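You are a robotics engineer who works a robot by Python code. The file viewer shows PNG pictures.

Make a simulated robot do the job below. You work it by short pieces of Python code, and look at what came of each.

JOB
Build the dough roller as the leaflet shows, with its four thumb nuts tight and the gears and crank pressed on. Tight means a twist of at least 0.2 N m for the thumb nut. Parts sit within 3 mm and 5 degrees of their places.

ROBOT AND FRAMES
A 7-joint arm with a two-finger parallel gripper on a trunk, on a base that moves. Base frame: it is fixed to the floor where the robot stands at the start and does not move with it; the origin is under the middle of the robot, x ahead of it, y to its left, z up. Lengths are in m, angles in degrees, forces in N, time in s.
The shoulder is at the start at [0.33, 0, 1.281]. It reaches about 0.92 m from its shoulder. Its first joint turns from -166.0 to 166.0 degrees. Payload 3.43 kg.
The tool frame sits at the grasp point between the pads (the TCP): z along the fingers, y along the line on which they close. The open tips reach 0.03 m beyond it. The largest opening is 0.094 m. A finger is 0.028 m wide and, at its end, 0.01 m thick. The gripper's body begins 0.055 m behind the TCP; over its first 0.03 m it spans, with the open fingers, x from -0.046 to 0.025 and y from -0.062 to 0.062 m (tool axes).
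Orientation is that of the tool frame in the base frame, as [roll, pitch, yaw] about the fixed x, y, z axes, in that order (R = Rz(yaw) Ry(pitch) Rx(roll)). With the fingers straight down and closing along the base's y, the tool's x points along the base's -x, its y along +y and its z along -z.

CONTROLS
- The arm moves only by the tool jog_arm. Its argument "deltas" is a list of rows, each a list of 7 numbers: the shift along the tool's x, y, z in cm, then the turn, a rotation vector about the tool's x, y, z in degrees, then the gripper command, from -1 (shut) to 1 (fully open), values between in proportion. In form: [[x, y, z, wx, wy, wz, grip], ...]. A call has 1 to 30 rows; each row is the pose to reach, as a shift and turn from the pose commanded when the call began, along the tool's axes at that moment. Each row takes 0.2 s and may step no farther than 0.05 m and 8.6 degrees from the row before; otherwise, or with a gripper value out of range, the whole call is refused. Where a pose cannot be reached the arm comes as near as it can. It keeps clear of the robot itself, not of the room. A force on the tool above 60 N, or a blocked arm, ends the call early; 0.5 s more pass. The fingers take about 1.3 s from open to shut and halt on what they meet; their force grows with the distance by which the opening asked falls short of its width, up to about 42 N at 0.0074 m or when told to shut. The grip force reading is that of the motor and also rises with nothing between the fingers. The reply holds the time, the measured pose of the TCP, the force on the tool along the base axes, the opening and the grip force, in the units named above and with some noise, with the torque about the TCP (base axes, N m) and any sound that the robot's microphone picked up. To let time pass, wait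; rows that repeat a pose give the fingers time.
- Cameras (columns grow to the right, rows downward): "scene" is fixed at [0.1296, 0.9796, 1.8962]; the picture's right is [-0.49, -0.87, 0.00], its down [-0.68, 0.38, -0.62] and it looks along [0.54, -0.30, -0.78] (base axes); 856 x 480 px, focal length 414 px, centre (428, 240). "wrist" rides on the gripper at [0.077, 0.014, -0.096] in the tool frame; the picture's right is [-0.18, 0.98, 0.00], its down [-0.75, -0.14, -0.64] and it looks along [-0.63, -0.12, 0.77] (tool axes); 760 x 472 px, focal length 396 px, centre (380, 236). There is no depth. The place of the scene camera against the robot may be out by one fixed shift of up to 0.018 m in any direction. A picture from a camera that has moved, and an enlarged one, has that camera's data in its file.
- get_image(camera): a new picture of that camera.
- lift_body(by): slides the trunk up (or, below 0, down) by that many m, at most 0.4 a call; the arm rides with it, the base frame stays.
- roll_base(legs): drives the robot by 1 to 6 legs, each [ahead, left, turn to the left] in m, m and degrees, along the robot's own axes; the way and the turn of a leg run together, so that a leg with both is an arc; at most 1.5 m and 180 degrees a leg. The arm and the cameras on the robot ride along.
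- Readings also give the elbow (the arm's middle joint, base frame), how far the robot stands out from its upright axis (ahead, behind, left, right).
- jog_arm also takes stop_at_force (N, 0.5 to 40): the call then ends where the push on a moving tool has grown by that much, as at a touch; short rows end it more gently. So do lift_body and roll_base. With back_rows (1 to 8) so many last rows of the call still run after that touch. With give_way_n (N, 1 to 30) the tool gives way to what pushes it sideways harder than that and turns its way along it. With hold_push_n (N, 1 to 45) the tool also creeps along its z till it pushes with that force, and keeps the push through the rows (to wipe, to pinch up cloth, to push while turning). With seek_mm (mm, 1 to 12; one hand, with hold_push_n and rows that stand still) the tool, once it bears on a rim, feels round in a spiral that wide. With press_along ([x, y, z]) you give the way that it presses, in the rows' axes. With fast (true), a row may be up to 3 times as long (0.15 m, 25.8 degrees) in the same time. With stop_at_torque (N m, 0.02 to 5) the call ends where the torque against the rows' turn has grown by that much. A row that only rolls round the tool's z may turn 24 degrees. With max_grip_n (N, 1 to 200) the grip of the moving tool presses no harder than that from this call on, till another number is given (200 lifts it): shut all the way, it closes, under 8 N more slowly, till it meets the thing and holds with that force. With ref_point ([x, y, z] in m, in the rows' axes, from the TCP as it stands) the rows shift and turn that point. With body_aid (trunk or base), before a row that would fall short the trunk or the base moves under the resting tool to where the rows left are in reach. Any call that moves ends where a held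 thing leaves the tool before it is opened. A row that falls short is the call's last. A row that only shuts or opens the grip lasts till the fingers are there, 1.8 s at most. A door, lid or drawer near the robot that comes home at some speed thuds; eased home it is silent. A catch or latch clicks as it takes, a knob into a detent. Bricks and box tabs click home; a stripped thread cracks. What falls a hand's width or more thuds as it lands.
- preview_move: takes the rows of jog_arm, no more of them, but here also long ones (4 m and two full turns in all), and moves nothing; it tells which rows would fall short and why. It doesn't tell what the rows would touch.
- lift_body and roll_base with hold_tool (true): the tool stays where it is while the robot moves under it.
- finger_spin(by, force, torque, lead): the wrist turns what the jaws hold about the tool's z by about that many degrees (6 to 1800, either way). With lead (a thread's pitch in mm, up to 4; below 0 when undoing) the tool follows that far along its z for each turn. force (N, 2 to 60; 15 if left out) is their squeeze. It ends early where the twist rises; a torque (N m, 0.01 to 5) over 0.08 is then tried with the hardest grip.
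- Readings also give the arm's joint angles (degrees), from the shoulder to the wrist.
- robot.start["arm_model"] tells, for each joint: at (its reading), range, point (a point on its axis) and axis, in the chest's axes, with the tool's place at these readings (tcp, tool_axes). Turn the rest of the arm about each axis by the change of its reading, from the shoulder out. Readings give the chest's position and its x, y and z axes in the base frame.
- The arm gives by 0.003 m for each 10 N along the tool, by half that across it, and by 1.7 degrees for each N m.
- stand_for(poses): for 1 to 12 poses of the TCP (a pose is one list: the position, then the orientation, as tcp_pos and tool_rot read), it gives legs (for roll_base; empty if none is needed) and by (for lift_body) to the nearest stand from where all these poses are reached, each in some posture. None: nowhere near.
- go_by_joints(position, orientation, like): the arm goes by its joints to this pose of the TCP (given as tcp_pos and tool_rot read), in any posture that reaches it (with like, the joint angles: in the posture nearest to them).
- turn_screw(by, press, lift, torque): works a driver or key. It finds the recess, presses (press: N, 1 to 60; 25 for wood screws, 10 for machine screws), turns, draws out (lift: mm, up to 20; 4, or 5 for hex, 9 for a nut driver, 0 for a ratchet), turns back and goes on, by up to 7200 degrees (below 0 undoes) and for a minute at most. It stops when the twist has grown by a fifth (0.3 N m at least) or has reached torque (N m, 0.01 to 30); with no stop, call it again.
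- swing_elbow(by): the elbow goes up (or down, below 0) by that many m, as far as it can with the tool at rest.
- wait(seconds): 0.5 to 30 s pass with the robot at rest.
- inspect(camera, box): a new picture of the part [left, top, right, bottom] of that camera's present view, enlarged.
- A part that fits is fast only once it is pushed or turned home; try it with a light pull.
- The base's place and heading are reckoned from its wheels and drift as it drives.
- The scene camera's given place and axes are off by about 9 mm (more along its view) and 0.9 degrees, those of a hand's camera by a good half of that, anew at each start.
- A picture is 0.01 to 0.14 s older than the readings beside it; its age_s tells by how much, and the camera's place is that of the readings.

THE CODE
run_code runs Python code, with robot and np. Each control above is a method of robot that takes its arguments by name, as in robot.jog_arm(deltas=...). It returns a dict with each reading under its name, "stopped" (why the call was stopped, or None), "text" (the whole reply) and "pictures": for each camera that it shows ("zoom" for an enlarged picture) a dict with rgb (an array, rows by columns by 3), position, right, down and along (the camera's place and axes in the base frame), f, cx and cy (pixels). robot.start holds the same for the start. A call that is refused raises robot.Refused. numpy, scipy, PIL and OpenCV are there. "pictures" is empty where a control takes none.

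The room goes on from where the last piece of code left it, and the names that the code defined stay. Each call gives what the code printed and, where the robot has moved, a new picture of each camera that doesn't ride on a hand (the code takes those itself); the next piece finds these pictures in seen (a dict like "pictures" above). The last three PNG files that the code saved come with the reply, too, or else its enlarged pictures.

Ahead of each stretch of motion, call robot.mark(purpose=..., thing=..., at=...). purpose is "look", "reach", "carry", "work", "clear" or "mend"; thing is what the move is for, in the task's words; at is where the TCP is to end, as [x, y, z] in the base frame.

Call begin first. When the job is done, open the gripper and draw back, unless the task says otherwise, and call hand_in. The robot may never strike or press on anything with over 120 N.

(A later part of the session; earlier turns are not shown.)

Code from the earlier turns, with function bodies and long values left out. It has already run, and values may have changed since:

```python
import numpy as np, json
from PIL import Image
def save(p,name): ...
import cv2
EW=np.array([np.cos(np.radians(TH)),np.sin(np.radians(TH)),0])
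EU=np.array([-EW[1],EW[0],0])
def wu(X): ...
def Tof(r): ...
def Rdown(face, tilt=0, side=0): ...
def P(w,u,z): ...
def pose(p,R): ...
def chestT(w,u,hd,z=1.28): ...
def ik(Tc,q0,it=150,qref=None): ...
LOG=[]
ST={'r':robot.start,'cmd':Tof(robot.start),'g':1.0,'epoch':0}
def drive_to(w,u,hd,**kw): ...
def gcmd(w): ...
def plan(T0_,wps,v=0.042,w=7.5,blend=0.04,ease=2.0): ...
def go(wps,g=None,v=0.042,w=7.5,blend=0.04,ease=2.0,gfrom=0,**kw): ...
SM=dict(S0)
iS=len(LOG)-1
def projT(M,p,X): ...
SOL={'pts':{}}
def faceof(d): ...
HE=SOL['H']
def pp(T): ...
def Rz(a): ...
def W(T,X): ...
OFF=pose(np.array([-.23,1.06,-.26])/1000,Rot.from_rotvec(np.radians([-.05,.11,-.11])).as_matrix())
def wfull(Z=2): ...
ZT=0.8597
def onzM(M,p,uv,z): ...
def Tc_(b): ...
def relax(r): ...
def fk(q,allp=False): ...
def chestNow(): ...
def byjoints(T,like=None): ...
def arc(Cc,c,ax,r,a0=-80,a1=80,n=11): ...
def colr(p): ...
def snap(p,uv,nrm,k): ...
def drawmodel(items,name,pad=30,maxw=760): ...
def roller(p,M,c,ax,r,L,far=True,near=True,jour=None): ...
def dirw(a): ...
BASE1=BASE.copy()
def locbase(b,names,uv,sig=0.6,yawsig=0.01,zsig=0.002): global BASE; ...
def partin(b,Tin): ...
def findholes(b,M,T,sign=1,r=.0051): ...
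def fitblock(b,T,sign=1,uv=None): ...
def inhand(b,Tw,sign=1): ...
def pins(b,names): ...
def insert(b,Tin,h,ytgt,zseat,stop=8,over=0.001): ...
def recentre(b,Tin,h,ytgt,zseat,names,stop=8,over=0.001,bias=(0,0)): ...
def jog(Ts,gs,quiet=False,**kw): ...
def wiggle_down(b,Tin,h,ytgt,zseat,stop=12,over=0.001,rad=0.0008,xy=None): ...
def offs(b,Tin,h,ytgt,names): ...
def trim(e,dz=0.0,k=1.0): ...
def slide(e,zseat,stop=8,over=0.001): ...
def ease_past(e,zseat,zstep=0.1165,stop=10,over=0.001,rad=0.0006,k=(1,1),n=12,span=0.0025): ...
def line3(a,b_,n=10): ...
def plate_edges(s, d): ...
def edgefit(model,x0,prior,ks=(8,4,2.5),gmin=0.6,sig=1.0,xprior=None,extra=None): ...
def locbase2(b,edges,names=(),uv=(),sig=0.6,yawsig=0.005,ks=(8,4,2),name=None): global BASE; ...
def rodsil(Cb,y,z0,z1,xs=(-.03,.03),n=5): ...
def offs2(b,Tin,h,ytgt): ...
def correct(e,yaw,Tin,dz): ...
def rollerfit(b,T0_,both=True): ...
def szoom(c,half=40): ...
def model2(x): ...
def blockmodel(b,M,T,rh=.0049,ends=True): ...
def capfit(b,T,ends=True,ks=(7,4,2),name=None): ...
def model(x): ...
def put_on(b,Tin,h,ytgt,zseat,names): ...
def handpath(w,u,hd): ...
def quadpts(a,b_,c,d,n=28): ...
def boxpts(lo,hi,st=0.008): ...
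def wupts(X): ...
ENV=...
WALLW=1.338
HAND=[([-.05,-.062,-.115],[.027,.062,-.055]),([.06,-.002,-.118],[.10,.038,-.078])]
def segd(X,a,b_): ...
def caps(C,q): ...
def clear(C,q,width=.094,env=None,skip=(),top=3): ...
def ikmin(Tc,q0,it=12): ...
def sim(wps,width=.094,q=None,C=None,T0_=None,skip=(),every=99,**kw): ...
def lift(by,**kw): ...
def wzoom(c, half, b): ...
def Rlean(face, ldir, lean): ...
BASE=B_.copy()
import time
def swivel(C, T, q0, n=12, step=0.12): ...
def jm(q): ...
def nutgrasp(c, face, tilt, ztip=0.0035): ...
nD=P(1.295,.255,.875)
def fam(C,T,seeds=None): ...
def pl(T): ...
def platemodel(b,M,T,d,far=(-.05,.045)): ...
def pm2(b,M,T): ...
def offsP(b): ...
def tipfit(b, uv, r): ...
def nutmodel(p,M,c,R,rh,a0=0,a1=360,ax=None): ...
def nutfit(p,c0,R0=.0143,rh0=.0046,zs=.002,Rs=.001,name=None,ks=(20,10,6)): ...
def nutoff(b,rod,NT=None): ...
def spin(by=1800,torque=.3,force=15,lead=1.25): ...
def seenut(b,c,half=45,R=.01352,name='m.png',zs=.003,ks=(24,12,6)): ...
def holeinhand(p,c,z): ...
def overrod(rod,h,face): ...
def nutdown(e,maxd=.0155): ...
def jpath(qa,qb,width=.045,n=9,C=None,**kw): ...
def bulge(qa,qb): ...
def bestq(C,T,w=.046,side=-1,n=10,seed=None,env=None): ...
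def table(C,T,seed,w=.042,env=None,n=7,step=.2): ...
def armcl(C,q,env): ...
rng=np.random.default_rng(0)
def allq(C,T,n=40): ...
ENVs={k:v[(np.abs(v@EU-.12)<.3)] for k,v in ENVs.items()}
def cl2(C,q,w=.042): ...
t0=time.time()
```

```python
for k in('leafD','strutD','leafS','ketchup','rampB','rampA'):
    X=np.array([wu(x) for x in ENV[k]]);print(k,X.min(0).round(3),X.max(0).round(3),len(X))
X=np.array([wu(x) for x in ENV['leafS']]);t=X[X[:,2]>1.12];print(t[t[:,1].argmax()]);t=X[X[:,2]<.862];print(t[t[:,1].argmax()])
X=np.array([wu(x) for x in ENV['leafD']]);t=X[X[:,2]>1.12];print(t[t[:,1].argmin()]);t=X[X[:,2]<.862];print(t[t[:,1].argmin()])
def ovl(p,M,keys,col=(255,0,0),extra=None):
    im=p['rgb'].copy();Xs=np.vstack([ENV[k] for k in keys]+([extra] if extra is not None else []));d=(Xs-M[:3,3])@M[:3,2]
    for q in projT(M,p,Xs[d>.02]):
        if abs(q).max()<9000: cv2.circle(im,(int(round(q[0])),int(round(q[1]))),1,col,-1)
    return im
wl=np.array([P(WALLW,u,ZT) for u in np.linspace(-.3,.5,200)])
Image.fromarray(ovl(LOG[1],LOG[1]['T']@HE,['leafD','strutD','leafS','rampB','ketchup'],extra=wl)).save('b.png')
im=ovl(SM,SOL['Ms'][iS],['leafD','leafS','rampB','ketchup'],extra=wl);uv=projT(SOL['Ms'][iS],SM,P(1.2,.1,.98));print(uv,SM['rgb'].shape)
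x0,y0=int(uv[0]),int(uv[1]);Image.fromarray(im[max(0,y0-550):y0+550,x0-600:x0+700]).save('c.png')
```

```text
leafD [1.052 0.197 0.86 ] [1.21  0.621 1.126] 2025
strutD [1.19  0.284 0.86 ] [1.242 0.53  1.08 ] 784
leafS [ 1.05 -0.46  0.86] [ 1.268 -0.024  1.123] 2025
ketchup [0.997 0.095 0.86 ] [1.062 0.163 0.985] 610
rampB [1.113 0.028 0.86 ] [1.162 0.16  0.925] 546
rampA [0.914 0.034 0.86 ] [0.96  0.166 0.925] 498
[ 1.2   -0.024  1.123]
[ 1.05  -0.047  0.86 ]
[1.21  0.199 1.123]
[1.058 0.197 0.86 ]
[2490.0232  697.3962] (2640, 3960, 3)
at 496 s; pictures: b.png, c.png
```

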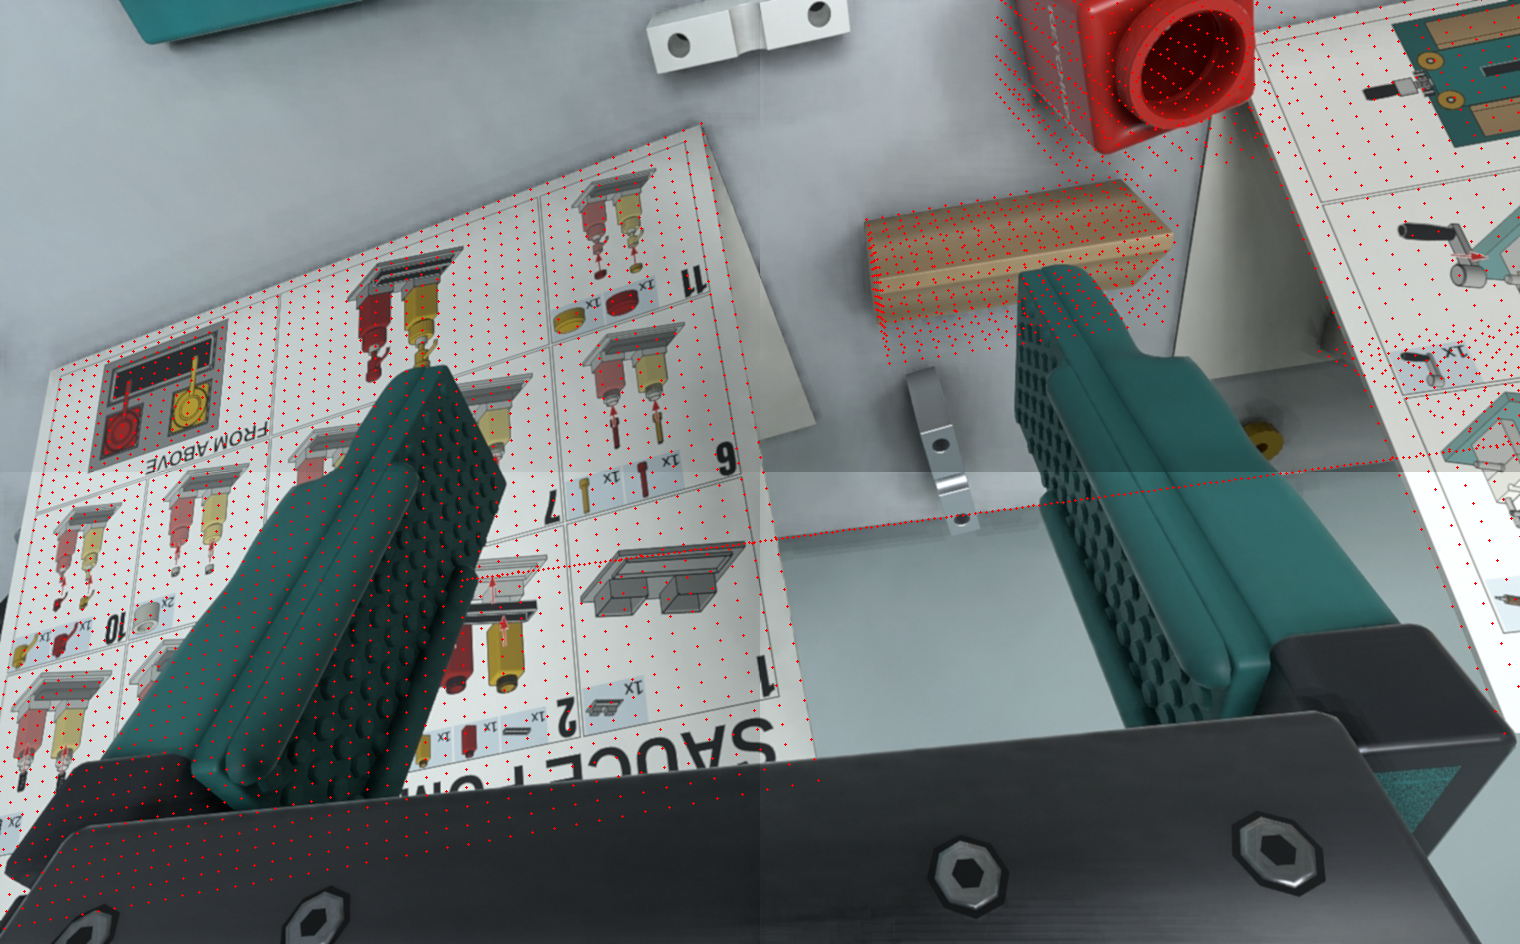

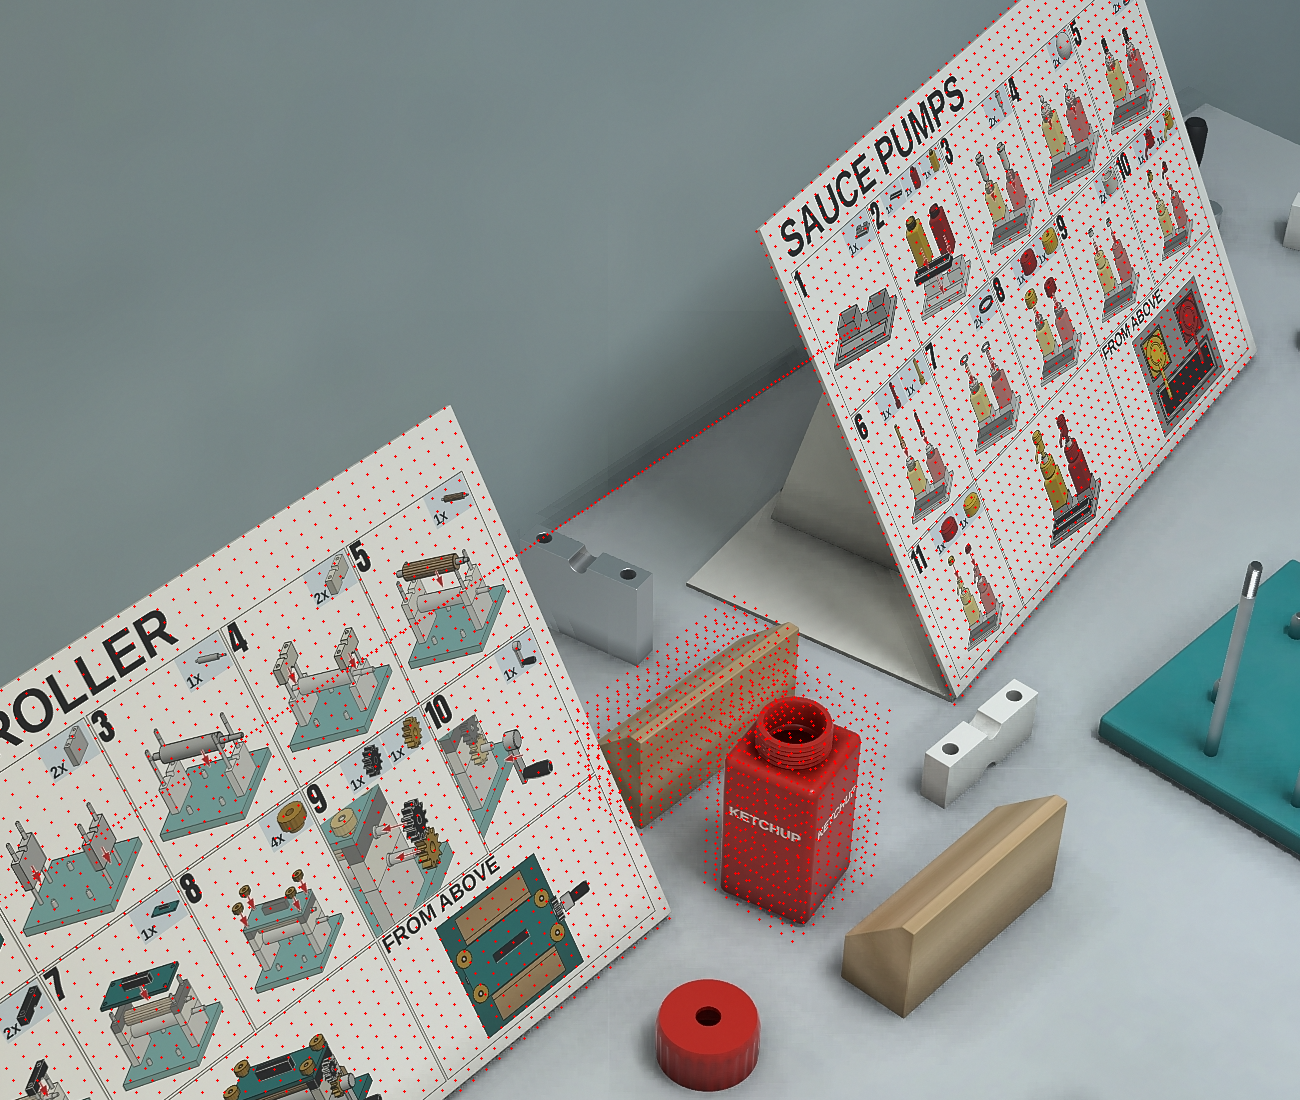

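```python
X=np.array([wu(x) for x in ENV['rampB']]);X[:,2]=ZT+(X[:,2]-ZT)*np.interp(X[:,0],[1.122,1.162],[1,.65]);ENV['rampB']=np.array([P(*x) for x in X])
ENVs={k:v for k,v in ENV.items() if k in('leafD','strutD','leafS','ketchup','rampB')}
ENVs={k:v[(np.abs(v@EU-.11)<.23)] for k,v in ENVs.items()};print({k:len(v) for k,v in ENVs.items()})
XS=np.vstack(list(ENVs.values()))
def fastcl(C,q,w=.042):
    Tw,cp=caps(C,q);d=[segd(XS,a,b_).min()-r_ for a,b_,r_ in cp.values()]+[WALLW-max(a@EW,b_@EW)-r_ for a,b_,r_ in cp.values()]
    Xt=(XS-Tw[:3,3])@Tw[:3,:3]
    for i,(lo,hi) in enumerate(HAND+[([-.014,-w/2-.014,-.055],[.014,w/2+.014,.03])]):
        d.append(np.linalg.norm(np.maximum(0,np.maximum(lo-Xt,Xt-hi)),axis=1).min())
        Cn_=W(Tw,np.array([[x_,y_,z_] for x_ in(lo[0],hi[0]) for y_ in(lo[1],hi[1]) for z_ in(lo[2],hi[2])]));d.append(WALLW-(Cn_@EW).max()+(.012 if i==2 else 0))
    return np.array(d)
def tip(w,u,z,hd,tilt):
    R=Rdown(hd+180,-tilt);return pose(P(w,u,z)-R[:,2]*.03,R)
CS=chestT(.775,.30,0,1.32)
Tf_=nutgrasp(nD,52+180,-47);table(CS,Tf_,[72,60,-110,80,-67,36,-70],env=ENVs,n=4,step=.2)
qf=min(swivel(CS,Tf_,[72,60,-110,80,-67,36,-70],5,.1),key=lambda q:abs(q[1]-60));print(qf.round(0),cl2(CS,qf))
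def way(x): return [tip(*x[0:5]),tip(*x[5:10]),tip(*x[10:15])]
def evalway(x,verbose=False):
    Ts=plan(Tf_,way(x),v=.02,w=5,blend=.02,ease=1);q=qf.copy();cost=0;Ci=np.linalg.inv(CS)
    for i,T in enumerate(Ts):
        q,e=ikmin(Ci@T,q,3);d=fastcl(CS,q)
        cost+=np.exp(-d/.008).sum()+e*100+np.exp(-(abs(q[5])-15)/4)*.2+np.exp(-jm(q)/3)*.5+.01
        if verbose: print(i,wu((T@[0,0,.03,1])[:3]).round(3),q.round(0),cl2(CS,q)[:3])
    return cost
x=np.array([1.265,.205,.92,48,44, 1.21,.14,1.01,30,30, 1.09,.07,1.09,10,15.]);sg=np.array([.006,.006,.006,2.5,2.5]*3);sg[12]*=.5
t0=time.time();best=evalway(x);print(best,time.time()-t0)
while time.time()-t0<35:
    y=x+sg*rng.normal(size=15)*(rng.random(15)<.35);y[10]=min(y[10],1.10);y[12]=max(y[12],1.08);c=evalway(y)
    if c<best: x,best=y,c
print(best,x.round(3).reshape(3,5));evalway(x,True);XW=x
```

```text
{'leafD': 675, 'strutD': 196, 'leafS': 429, 'ketchup': 610, 'rampB': 546}
    [  77.   40.  -85.   82. -101.   58.  -60.] elbow [0.87 0.07 1.04] arm -0.013 ('fore', 'ketchup')
    [ 77.  45. -91.  82. -95.  53. -59.] elbow [0.87 0.05 1.06] arm -0.0 ('fore', 'ketchup')
    [ 76.  50. -97.  82. -89.  47. -59.] elbow [0.88 0.04 1.08] arm 0.012 ('fore', 'ketchup')
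    [  75.   55. -103.   82.  -83.   41.  -60.] elbow [0.89 0.02 1.1 ] arm 0.023 ('fore', 'ketchup')
    [  74.   60. -109.   82.  -76.   36.  -61.] elbow [0.9  0.01 1.12] arm 0.032 ('fore', 'ketchup')
    [  72.   64. -114.   83.  -69.   31.  -63.] elbow [ 0.91 -0.    1.14] arm 0.032 ('wrist', 'leafD')
    [  71.   68. -119.   83.  -62.   26.  -67.] elbow [ 0.92 -0.01  1.16] arm 0.032 ('wrist', 'leafD')
    [  69.   71. -123.   84.  -54.   22.  -72.] elbow [ 0.93 -0.01  1.18] arm 0.032 ('wrist', 'leafD')
    [  68.   73. -126.   85.  -45.   19.  -77.] elbow [ 0.93 -0.01  1.19] arm 0.032 ('wrist', 'leafD')
[  74.   60. -109.   82.  -76.   36.  -61.] [(0.015, 'cam', 'wall'), (0.017, 'body', 'wall'), (0.02, 'body', 'strutD'), (0.032, 'fore', 'ketchup')]
5.704061500666607 0.054692983627319336
2.0686434759211503 [[ 1.268  0.179  0.901 30.285 51.23 ]
 [ 1.223  0.102  0.973 10.618 38.16 ]
 [ 1.073  0.065  1.104 24.235 23.361]]
0 [1.296 0.251 0.876] [  76.   60. -110.   84.  -78.   34.  -59.] [(0.021, 'cam', 'wall'), (0.024, 'body', 'wall'), (0.026, 'body', 'strutD')]
1 [1.289 0.233 0.883] [  79.   61. -111.   87.  -80.   31.  -54.] [(0.029, 'body', 'rampB'), (0.031, 'wrist', 'leafD'), (0.033, 'fore', 'leafS')]
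2 [1.282 0.215 0.889] [  83.   62. -113.   90.  -82.   28.  -48.] [(0.023, 'body', 'rampB'), (0.025, 'body', 'leafD'), (0.029, 'fore', 'leafS')]
3 [1.275 0.197 0.895] [  86.   64. -114.   92.  -86.   24.  -42.] [(0.016, 'body', 'leafD'), (0.017, 'body', 'rampB'), (0.024, 'fore', 'leafS')]
4 [1.267 0.179 0.903] [  87.   67. -116.   95.  -90.   21.  -33.] [(0.015, 'body', 'leafD'), (0.016, 'body', 'rampB'), (0.02, 'fore', 'leafS')]
5 [1.259 0.164 0.915] [  88.   72. -116.   99.  -98.   20.  -18.] [(0.017, 'body', 'leafD'), (0.021, 'fore', 'leafS'), (0.021, 'j6', 'leafS')]
6 [1.252 0.15  0.927] [  88.   75. -115.  102. -106.   23.   -6.] [(0.02, 'body', 'leafD'), (0.028, 'fore', 'leafS'), (0.028, 'j6', 'leafS')]
7 [1.244 0.136 0.94 ] [  90.   77. -113.  105. -111.   28.    3.] [(0.025, 'body', 'leafD'), (0.038, 'fore', 'leafS'), (0.038, 'j6', 'leafS')]
8 [1.236 0.123 0.953] [  91.   78. -110.  108. -114.   33.    9.] [(0.031, 'body', 'leafD'), (0.049, 'fore', 'leafS'), (0.049, 'j6', 'leafS')]
9 [1.227 0.109 0.966] [  92.   80. -108.  110. -115.   38.   14.] [(0.038, 'body', 'leafD'), (0.058, 'body', 'ketchup'), (0.058, 'body', 'leafS')]
10 [1.215 0.1   0.98 ] [  93.   82. -108.  112. -113.   40.   15.] [(0.043, 'body', 'leafD'), (0.054, 'body', 'leafS'), (0.06, 'body', 'ketchup')]
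11 [1.2   0.096 0.993] [  95.   85. -107.  113. -109.   41.   12.] [(0.052, 'body', 'leafS'), (0.052, 'body', 'leafD'), (0.06, 'body', 'ketchup')]
12 [1.185 0.093 1.006] [  96.   88. -107.  115. -105.   41.    9.] [(0.053, 'body', 'leafS'), (0.065, 'body', 'leafD'), (0.066, 'body', 'ketchup')]
13 [1.17  0.089 1.019] [  98.   90. -107.  116. -101.   42.    5.] [(0.055, 'body', 'leafS'), (0.078, 'body', 'ketchup'), (0.081, 'body', 'leafD')]
14 [1.155 0.085 1.032] [ 100.   92. -106.  118.  -97.   43.    2.] [(0.061, 'body', 'leafS'), (0.088, 'cam', 'leafS'), (0.093, 'body', 'ketchup')]
15 [1.141 0.082 1.045] [ 102.   94. -105.  119.  -93.   44.   -2.] [(0.07, 'body', 'leafS'), (0.097, 'cam', 'leafS'), (0.108, 'body', 'ketchup')]
16 [1.126 0.078 1.058] [ 104.   96. -104.  120.  -89.   46.   -6.] [(0.082, 'body', 'leafS'), (0.108, 'cam', 'leafS'), (0.124, 'body', 'ketchup')]
17 [1.11  0.074 1.071] [ 106.   98. -103.  121.  -86.   48.   -9.] [(0.096, 'body', 'leafS'), (0.121, 'cam', 'leafS'), (0.139, 'body', 'ketchup')]
18 [1.095 0.07  1.085] [ 108.   99. -102.  122.  -83.   50.  -13.] [(0.11, 'body', 'leafS'), (0.134, 'cam', 'leafS'), (0.154, 'body', 'ketchup')]
19 [1.08  0.067 1.098] [ 111.  101. -100.  122.  -79.   52.  -16.] [(0.125, 'body', 'leafS'), (0.148, 'cam', 'leafS')]
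20 [1.073 0.065 1.104] [112. 101. -99. 123. -78.  54. -18.] [(0.133, 'body', 'leafS'), (0.155, 'cam', 'leafS')]
at 496 s; pictures: none, as the robot has not moved
```

```python
C=chestNow();print(wu(C[:3,3]),faceof(C[:3,0]))
qE=np.array([112,101,-99,123,-78,54,-18.]);qE,_=ikmin(np.linalg.inv(CS)@way(XW)[2],qE)
qa=np.array(ST['r']['joint angles']);print(bulge(qa,qE));jpath(qa,qE)
D_=BASE@np.linalg.inv(BASE1);print(pp(D_),wu(W(D_,CS[:3,3])),faceof((D_@CS)[:3,0]))
```

```text
[0.4828 0.3429 1.4039] -0.08358070839057329
0.24141152165968974
[ 0.92  -0.021  1.15 ] -56 lean 20 elbow [ 0.53 -0.03  1.4 ] [(0.168, 'finger', 'ketchup'), (0.197, 'finger', 'rampA')]
[ 0.971 -0.037  1.217] -35 lean 42 elbow [ 0.51 -0.03  1.41] [(0.2, 'finger', 'leafS'), (0.228, 'finger', 'ketchup')]
[ 1.    -0.022  1.292] 7 lean 60 elbow [ 0.49 -0.03  1.42] [(0.224, 'finger', 'leafS'), (0.238, 'finger', 'leafS')]
[1.002 0.021 1.351] 64 lean 73 elbow [ 0.47 -0.03  1.43] [(0.266, 'finger', 'leafS'), (0.279, 'finger', 'leafS')]
[0.981 0.078 1.379] 94 lean 78 elbow [ 0.46 -0.03  1.44] [(0.31, 'finger', 'leafS'), (0.317, 'finger', 'wall')]
[0.942 0.131 1.368] 114 lean 73 elbow [ 0.44 -0.02  1.45] [(0.326, 'finger', 'leafD'), (0.339, 'finger', 'ketchup')]
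[0.89  0.159 1.325] 137 lean 61 elbow [ 0.42 -0.02  1.45] [(0.306, 'finger', 'ketchup'), (0.34, 'finger', 'leafD')]
[0.831 0.15  1.267] 172 lean 43 elbow [ 0.4  -0.02  1.46] [(0.283, 'finger', 'ketchup'), (0.305, 'finger', 'rampA')]
[0.77  0.102 1.216] -156 lean 23 elbow [ 0.38 -0.01  1.47] [(0.282, 'finger', 'ketchup'), (0.288, 'finger', 'rampA')]
(array([-12.42,  10.47,  -0.21]), array([ 0.  ,  0.  , -0.57])) [0.7693 0.306  1.3198] -0.5685121376580858
at 496 s; pictures: none, as the robot has not moved
```

```python
best=None
for tl in(36,42):
    for hd in(10,20,30):
        E=tip(1.10,.075,1.13,hd,tl);q,e_=ikmin(np.linalg.inv(CS)@E,qE,20);print(tl,hd,q.round(0),bulge(qa,q).round(3),cl2(CS,q)[:1])
E=tip(1.10,.075,1.13,15,40);qE,_=ikmin(np.linalg.inv(CS)@E,qE,20);print(qE.round(0),bulge(qa,qE))
qq=qE.copy()
for T in plan(E,way(XW)[1::-1]+[Tf_],v=.02,w=5,blend=.02,ease=1):
    qq,e_=ikmin(np.linalg.inv(CS)@T,qq,3);print(wu((T@[0,0,.03,1])[:3]).round(3),qq.round(0),cl2(CS,qq)[:2])
```

```text
36 10 [115. 101. -97. 129. -88.  42.   4.] 0.233 [(0.152, 'body', 'leafS')]
36 20 [115.  97. -96. 125. -79.  46. -15.] 0.227 [(0.143, 'body', 'leafS')]
36 30 [114.  93. -96. 121. -72.  51. -31.] 0.225 [(0.134, 'body', 'leafS')]
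42 10 [118.  98. -97. 130. -90.  38.   2.] 0.225 [(0.157, 'body', 'leafS')]
42 20 [119.  92. -97. 126. -79.  43. -19.] 0.217 [(0.146, 'body', 'leafS')]
42 30 [118.  88. -96. 121. -71.  49. -36.] 0.214 [(0.137, 'body', 'leafS')]
[118.  96. -97. 128. -84.  41.  -8.] 0.2235095262828422
[1.106 0.076 1.123] [116.  96. -98. 127. -86.  41.  -6.] [(0.142, 'body', 'leafS'), (0.171, 'body', 'ketchup')]
[1.118 0.079 1.108] [113.  95. -99. 126. -89.  40.  -3.] [(0.125, 'body', 'leafS'), (0.155, 'cam', 'leafS')]
[1.129 0.081 1.093] [ 111.   95. -101.  125.  -93.   39.    0.] [(0.109, 'body', 'leafS'), (0.139, 'cam', 'leafS')]
[1.141 0.084 1.078] [ 108.   94. -103.  124.  -96.   38.    3.] [(0.094, 'body', 'leafS'), (0.124, 'cam', 'leafS')]
[1.153 0.086 1.063] [ 105.   92. -104.  122. -100.   38.    6.] [(0.081, 'body', 'leafS'), (0.11, 'cam', 'leafS')]
[1.164 0.089 1.048] [ 103.   91. -105.  121. -103.   38.    9.] [(0.069, 'body', 'leafS'), (0.098, 'body', 'ketchup')]
[1.176 0.091 1.033] [ 101.   89. -106.  119. -106.   38.   11.] [(0.06, 'body', 'leafS'), (0.084, 'body', 'ketchup')]
[1.188 0.094 1.019] [  98.   88. -106.  117. -108.   38.   13.] [(0.056, 'body', 'leafS'), (0.069, 'body', 'leafD')]
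[1.199 0.097 1.004] [  96.   86. -107.  115. -111.   39.   15.] [(0.055, 'body', 'leafS'), (0.056, 'body', 'leafD')]
[1.211 0.099 0.989] [  94.   84. -108.  113. -113.   39.   16.] [(0.046, 'body', 'leafD'), (0.054, 'body', 'leafS')]
[1.222 0.104 0.974] [  92.   82. -108.  111. -115.   38.   16.] [(0.041, 'body', 'leafD'), (0.056, 'body', 'leafS')]
[1.231 0.115 0.961] [  91.   80. -110.  109. -114.   35.   13.] [(0.035, 'body', 'leafD'), (0.055, 'body', 'ketchup')]
[1.239 0.128 0.948] [  90.   79. -112.  107. -113.   30.    8.] [(0.028, 'body', 'leafD'), (0.045, 'fore', 'leafS')]
[1.246 0.141 0.936] [  88.   78. -114.  104. -109.   25.    1.] [(0.023, 'body', 'leafD'), (0.034, 'fore', 'leafS')]
[1.254 0.154 0.924] [  87.   77. -117.  101. -103.   20.   -7.] [(0.019, 'body', 'leafD'), (0.025, 'fore', 'leafS')]
[1.261 0.167 0.911] [  85.   76. -121.   98.  -93.   14.  -21.] [(0.017, 'body', 'leafD'), (0.019, 'fore', 'leafS')]
[1.269 0.182 0.901] [  84.   72. -121.   95.  -82.   14.  -37.] [(0.014, 'body', 'leafD'), (0.015, 'body', 'rampB')]
[1.276 0.2   0.894] [  83.   68. -119.   92.  -78.   19.  -46.] [(0.018, 'body', 'rampB'), (0.018, 'body', 'leafD')]
[1.283 0.217 0.888] [  80.   66. -117.   90.  -76.   23.  -51.] [(0.023, 'body', 'rampB'), (0.026, 'body', 'leafD')]
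[1.289 0.235 0.882] [  78.   65. -115.   87.  -74.   27.  -56.] [(0.03, 'body', 'rampB'), (0.031, 'wrist', 'leafD')]
[1.296 0.252 0.876] [  74.   63. -114.   84.  -72.   30.  -61.] [(0.021, 'cam', 'wall'), (0.023, 'body', 'wall')]
[1.299 0.261 0.873] [  72.   63. -113.   82.  -71.   32.  -63.] [(0.015, 'cam', 'wall'), (0.017, 'body', 'wall')]
at 496 s; pictures: none, as the robot has not moved
```

```python
robot.mark(purpose='reach',thing='third thumb nut',at=[float(v) for v in (D_@Tf_)[:3,3]])
try:
    r=byjoints(C@fk(qE),qE)
except robot.Refused as ex: print('refused',ex)
```

```text
t=500.0 wu=[0.7877 0.1126 1.2368] rot=[179.7, -39.9, 32.7] F=[-0.3, 0.1, 0.8] M=[0.03, -0.01, 0.0] w=0.0404 gf=0.0
  q=[117.3, 96.1, -96.1, 127.7, -84.3, 41.8, -7.4] elbow=[ 0.35 -0.    1.44] chestz=1.4018
at 500 s; pictures: scene
```

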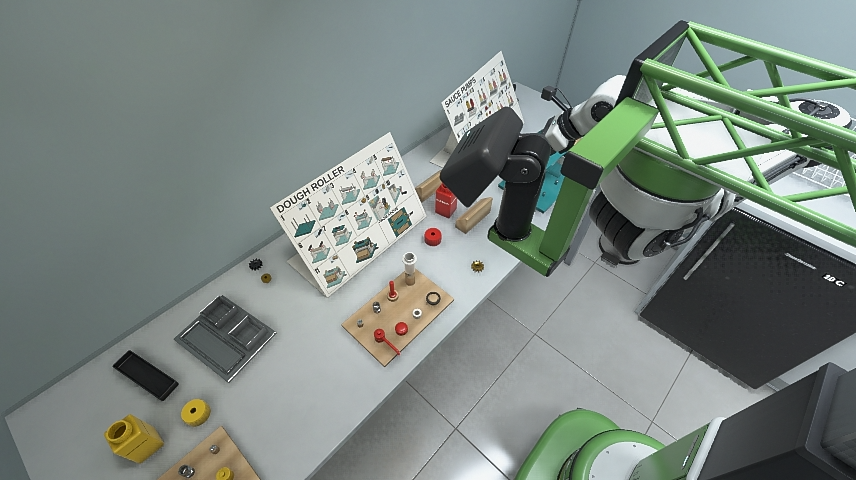

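```python
BASE4=BASE.copy()
r=drive_to(.4365,.311,-.5)
r=lift(-.082)
ST['cmd']=Tof(ST['r'])@OFF
b=wfull();save(b,'b.png')
print(wu(chestNow()[:3,3]))
```

```text
t=502.9 wu=[1.0775 0.072  1.2361] rot=[179.9, -39.9, 32.0] F=[-0.2, 0.0, 0.3] M=[-0.06, 0.0, 0.01] w=0.0404 gf=0.0
  q=[117.3, 96.1, -96.1, 127.7, -84.2, 41.7, -7.3] elbow=[ 0.63 -0.04  1.44] chestz=1.4023 
stand [0.4421 0.3042 0.    ] -0.5307153326995788 [0.674, 0.45, 0.307, 0.414]
t=504.5 wu=[1.0757 0.0716 1.1549] rot=[179.9, -39.9, 32.0] F=[-0.2, -0.7, 0.0] M=[-0.02, 0.04, 0.02] w=0.0404 gf=0.0
  q=[117.2, 96.1, -96.3, 127.6, -84.4, 41.6, -7.3] elbow=[ 0.63 -0.04  1.36] chestz=1.3204 
pic 93 pic-cmd mm [ 1.3  0.5 -0. ]
[0.7712 0.3042 1.3204]
at 504 s; pictures: scene, b.png
```

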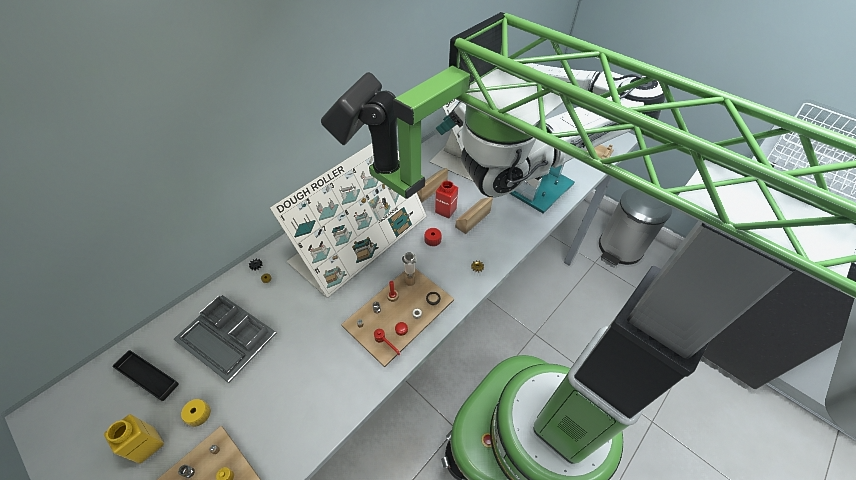

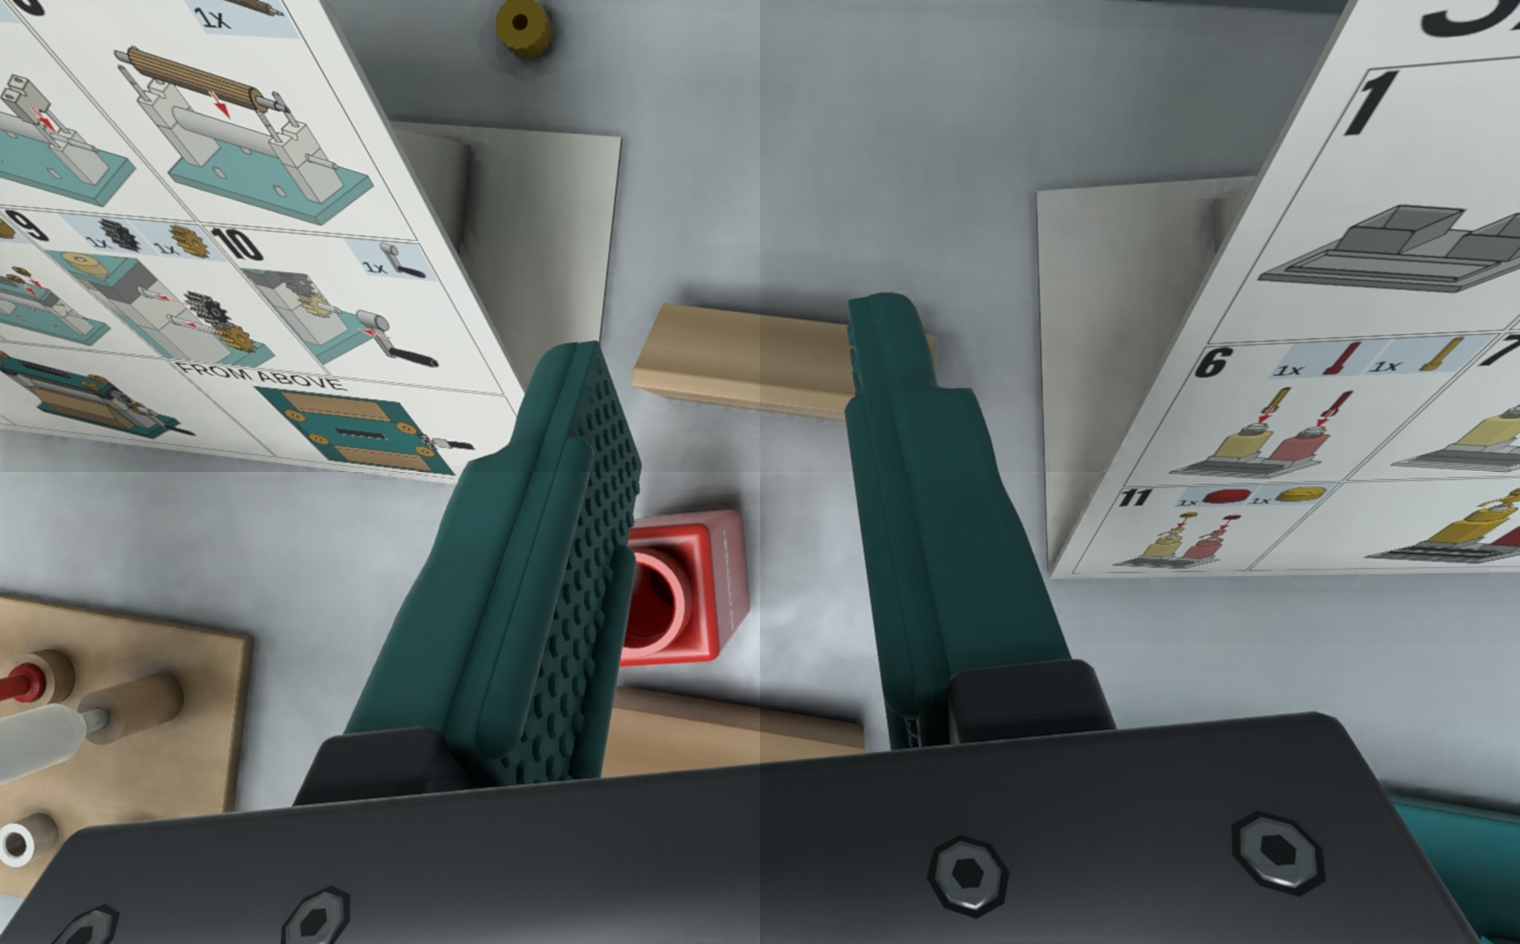

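```python
b93=b;M=Tc_(b)@HE
for nm,q,z in[('nut',(520,22.5),.877),('footD',(621,138),.862),('footS',(1037,191),.862),('leafS',(1052,577),.86),('wall',(1110,0),.86),('wall',(1345,13),.86),('strut',(470,143),.862),('strut2',(462,200),.862),('rampB',(663,305),.895),('rampB',(632,385),.92),('ketch',(738,510),.86)]:
    print(nm,wu(onzM(M,b,q,z)).round(4))
M1=LOG[1]['T']@HE
for nm,q,z in[('nut',(1262,446),.877),('footS',(817,423),.862),('leafS',(701,125),.86),('wall',(780,538),.86),('wall',(1390,462),.86),('footD',(1215,378),.862)]:
    print('e1',nm,wu(onzM(M1,LOG[1],q,z)).round(4))
Image.fromarray(ovl(b,np.linalg.inv(D_)@M,['leafD','strutD','leafS','rampB','ketchup'],extra=wl)).save('b.png')
z9=wzoom((190,290),55,b);z10=wzoom((350,360),65,b);Image.fromarray(np.hstack([z9['rgb'],z10['rgb']])).save('z.png')
```

```text
nut [1.2911 0.2487 0.877 ]
footD [1.2416 0.1937 0.862 ]
footS [ 1.2299 -0.0217  0.862 ]
leafS [ 1.0398 -0.052   0.86  ]
wall [ 1.3268 -0.0458  0.86  ]
wall [ 1.3259 -0.1544  0.86  ]
strut [1.2332 0.277  0.862 ]
strut2 [1.2023 0.2781 0.862 ]
rampB [1.1503 0.1524 0.895 ]
rampB [1.1086 0.156  0.92  ]
ketch [1.0538 0.1094 0.86  ]
e1 nut [1.2955 0.2551 0.877 ]
e1 footS [ 1.239  -0.0158  0.862 ]
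e1 leafS [ 1.0508 -0.0471  0.86  ]
e1 wall [ 1.3373 -0.056   0.86  ]
e1 wall [1.3403 0.3519 0.86  ]
e1 footD [1.249  0.2256 0.862 ]
at 504 s; pictures: b.png, z.png
```

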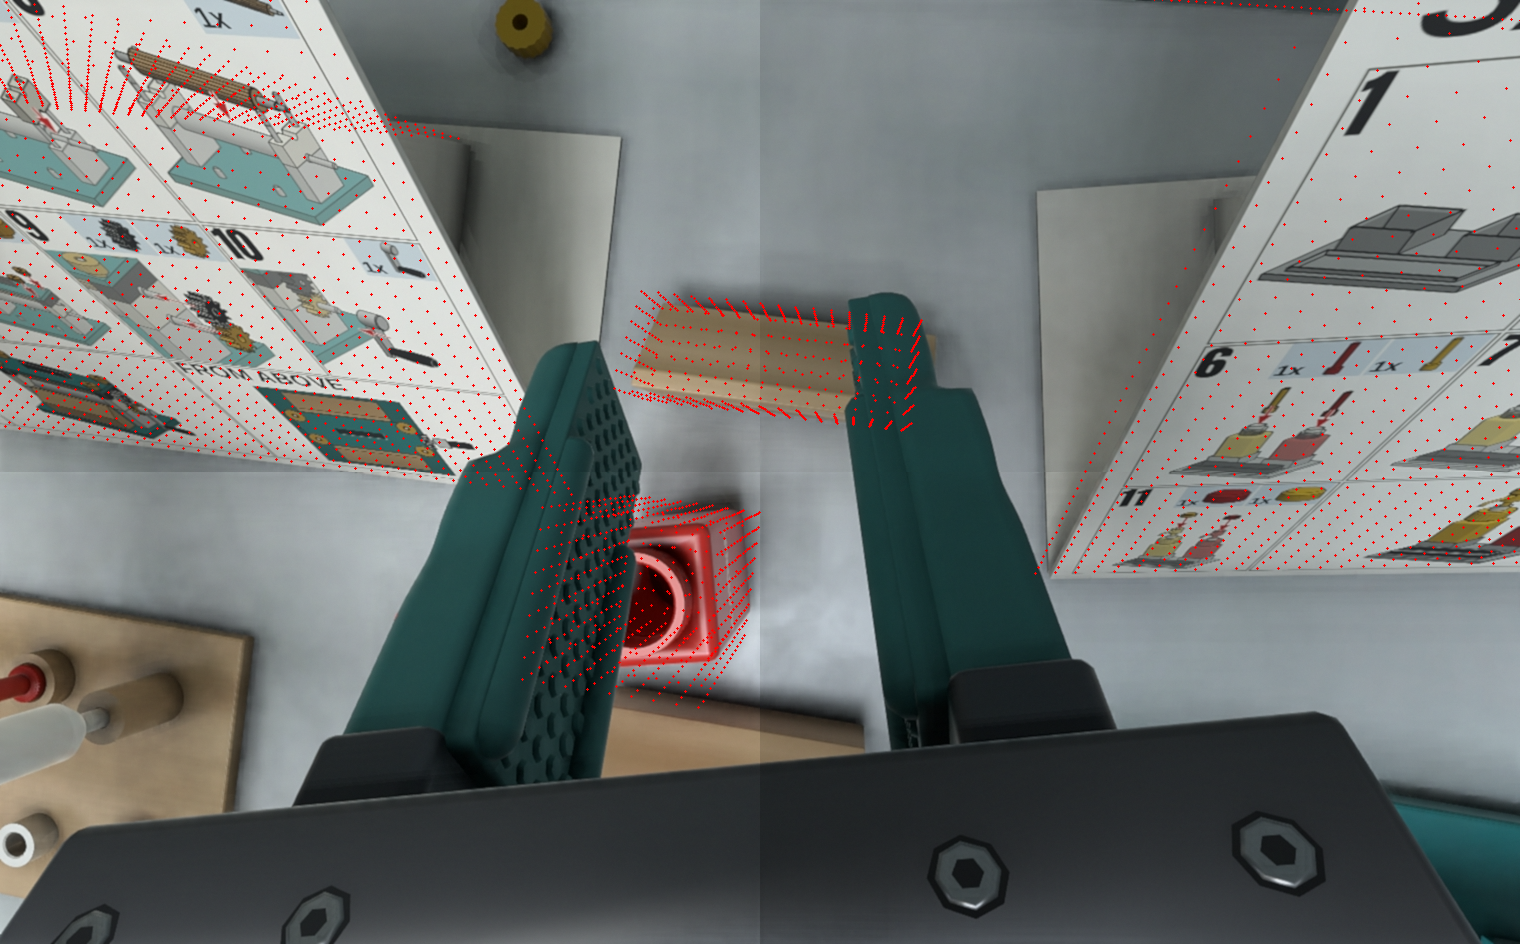

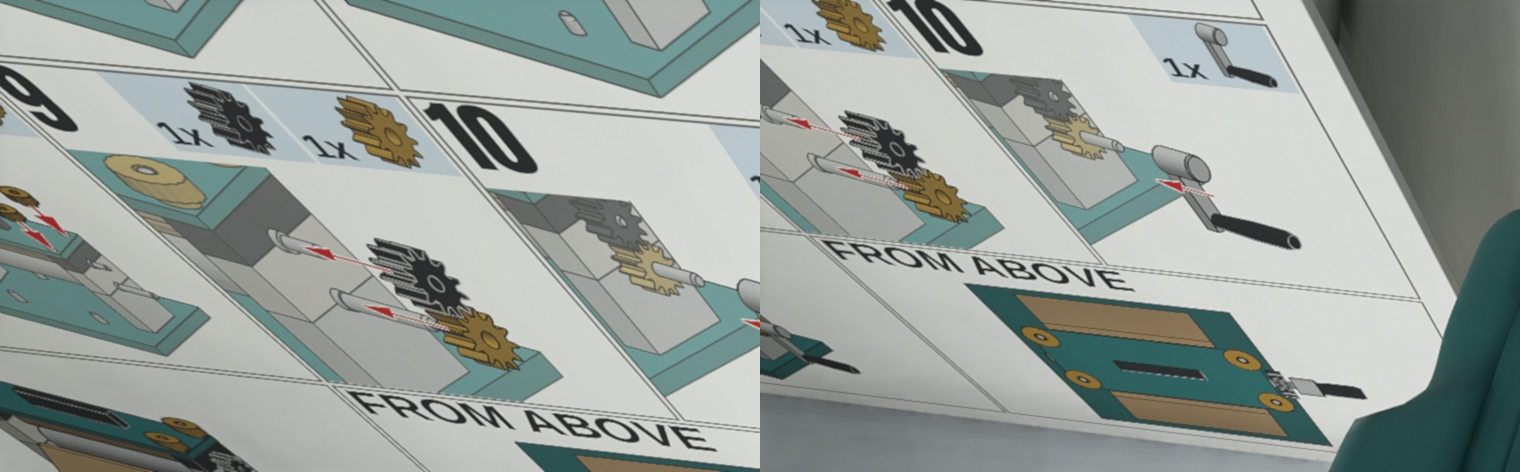

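```python
def rigid(A,B):
    A=np.array([P(*a,0) for a in A]);B=np.array([P(*a,0) for a in B]);ca,cb=A.mean(0),B.mean(0);a,b_=A-ca,B-cb
    th=np.degrees(np.arctan2((a[:,0]*b_[:,1]-a[:,1]*b_[:,0]).sum(),(a*b_).sum()));T=pose(cb-Rz(th)@ca,Rz(th));print('yaw',th,'res',np.round((W(T,A)-B)*1000,1));return T
D5=rigid([(1.2955,.2551),(1.239,-.0158),(1.0508,-.0471),(1.242,.284)],[(1.2911,.2487),(1.2299,-.0217),(1.0398,-.052),(1.2345,.277)])
Di=np.linalg.inv(D5);nD=W(Di,onzM(M,b,(520,22.5),.877));print(wu(nD));Tf_=nutgrasp(nD,52+180,-47)
def simE(wps,v=.02,w=5,blend=.02,ease=1,every=1,q=None,T0_=None,width=.042):
    Ce=Di@chestNow();q=np.array(ST['r']['joint angles'] if q is None else q,float)
    Ts=plan(Di@ST['cmd'] if T0_ is None else T0_,wps,v=v,w=w,blend=blend,ease=ease)
    for i,T in enumerate(Ts):
        q,e_=ikmin(np.linalg.inv(Ce)@T,q,4)
        if i%every==0 or i==len(Ts)-1: print(wu((T@[0,0,.03,1])[:3]).round(3),q.round(0),cl2(Ce,q,width)[:3])
    return q
V2=tip(1.226,.105,.972,14,38);V1=tip(1.272,.179,.903,32,49)
simE([V2,V1,Tf_],every=2)
r=go([D5@V2],g=gcmd(.042),v=.025,w=5)
print(cl2(Di@chestNow(),np.array(r['joint angles'])))
b=wfull();save(b,'b.png')
```

```text
yaw -0.6612135998976845 res [[-1.7 -1.3  0. ]
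 [-0.3 -0.6  0. ]
 [ 0.8  1.   0. ]
 [ 1.2  0.9  0. ]]
[1.2975 0.2558 0.877 ]
[1.109 0.081 1.124] [116.  96. -97. 127. -86.  41.  -7.] [(0.142, 'body', 'leafS'), (0.172, 'body', 'ketchup'), (0.173, 'cam', 'leafS')]
[1.133 0.086 1.093] [ 111.   94. -101.  124.  -92.   39.   -1.] [(0.107, 'body', 'leafS'), (0.139, 'cam', 'leafS'), (0.141, 'body', 'ketchup')]
[1.157 0.091 1.061] [ 105.   92. -104.  121.  -98.   38.    3.] [(0.078, 'body', 'leafS'), (0.109, 'cam', 'leafS'), (0.111, 'body', 'ketchup')]
[1.181 0.096 1.03 ] [ 100.   88. -106.  117. -103.   38.    6.] [(0.059, 'body', 'leafS'), (0.078, 'body', 'leafD'), (0.081, 'body', 'ketchup')]
[1.206 0.101 0.998] [  96.   85. -108.  113. -107.   37.    8.] [(0.051, 'body', 'leafD'), (0.053, 'body', 'leafS'), (0.063, 'body', 'ketchup')]
[1.229 0.111 0.968] [  92.   82. -110.  108. -109.   35.    7.] [(0.038, 'body', 'leafD'), (0.054, 'body', 'leafS'), (0.055, 'fore', 'leafS')]
[1.246 0.137 0.942] [  89.   78. -113.  103. -104.   28.   -5.] [(0.026, 'body', 'leafD'), (0.031, 'fore', 'leafS'), (0.031, 'j6', 'leafS')]
[1.263 0.165 0.916] [  87.   73. -116.   97.  -93.   23.  -25.] [(0.016, 'fore', 'leafS'), (0.016, 'j6', 'leafS'), (0.019, 'body', 'leafD')]
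[1.279 0.197 0.897] [  84.   66. -115.   91.  -82.   25.  -44.] [(0.02, 'body', 'leafD'), (0.022, 'fore', 'leafS'), (0.023, 'body', 'rampB')]
[1.292 0.234 0.883] [  79.   63. -112.   86.  -77.   31.  -55.] [(0.028, 'cam', 'wall'), (0.032, 'wrist', 'leafD'), (0.032, 'fore', 'leafS')]
[1.302 0.261 0.873] [  74.   61. -110.   82.  -74.   35.  -62.] [(0.013, 'cam', 'wall'), (0.014, 'body', 'wall'), (0.02, 'body', 'strutD')]
t=507.5 wu=[1.2005 0.0982 0.9955] rot=[179.8, -38.0, 31.0] F=[0.3, 0.2, -0.2] M=[-0.03, 0.0, 0.04] w=0.0422 gf=0.0
  q=[91.9, 81.7, -108.4, 108.9, -110.9, 37.9, 10.2] elbow=[ 0.79 -0.06  1.26] chestz=1.3204 
  off target mm [ 0.6  2.6 -0.1] deg [-0.17 -0.23 -0.04]
[(0.039, 'body', 'leafD'), (0.055, 'body', 'leafS'), (0.06, 'fore', 'leafS'), (0.06, 'j6', 'leafS')]
pic 94 pic-cmd mm [1.  3.  0.4]
at 508 s; pictures: scene, b.png
```

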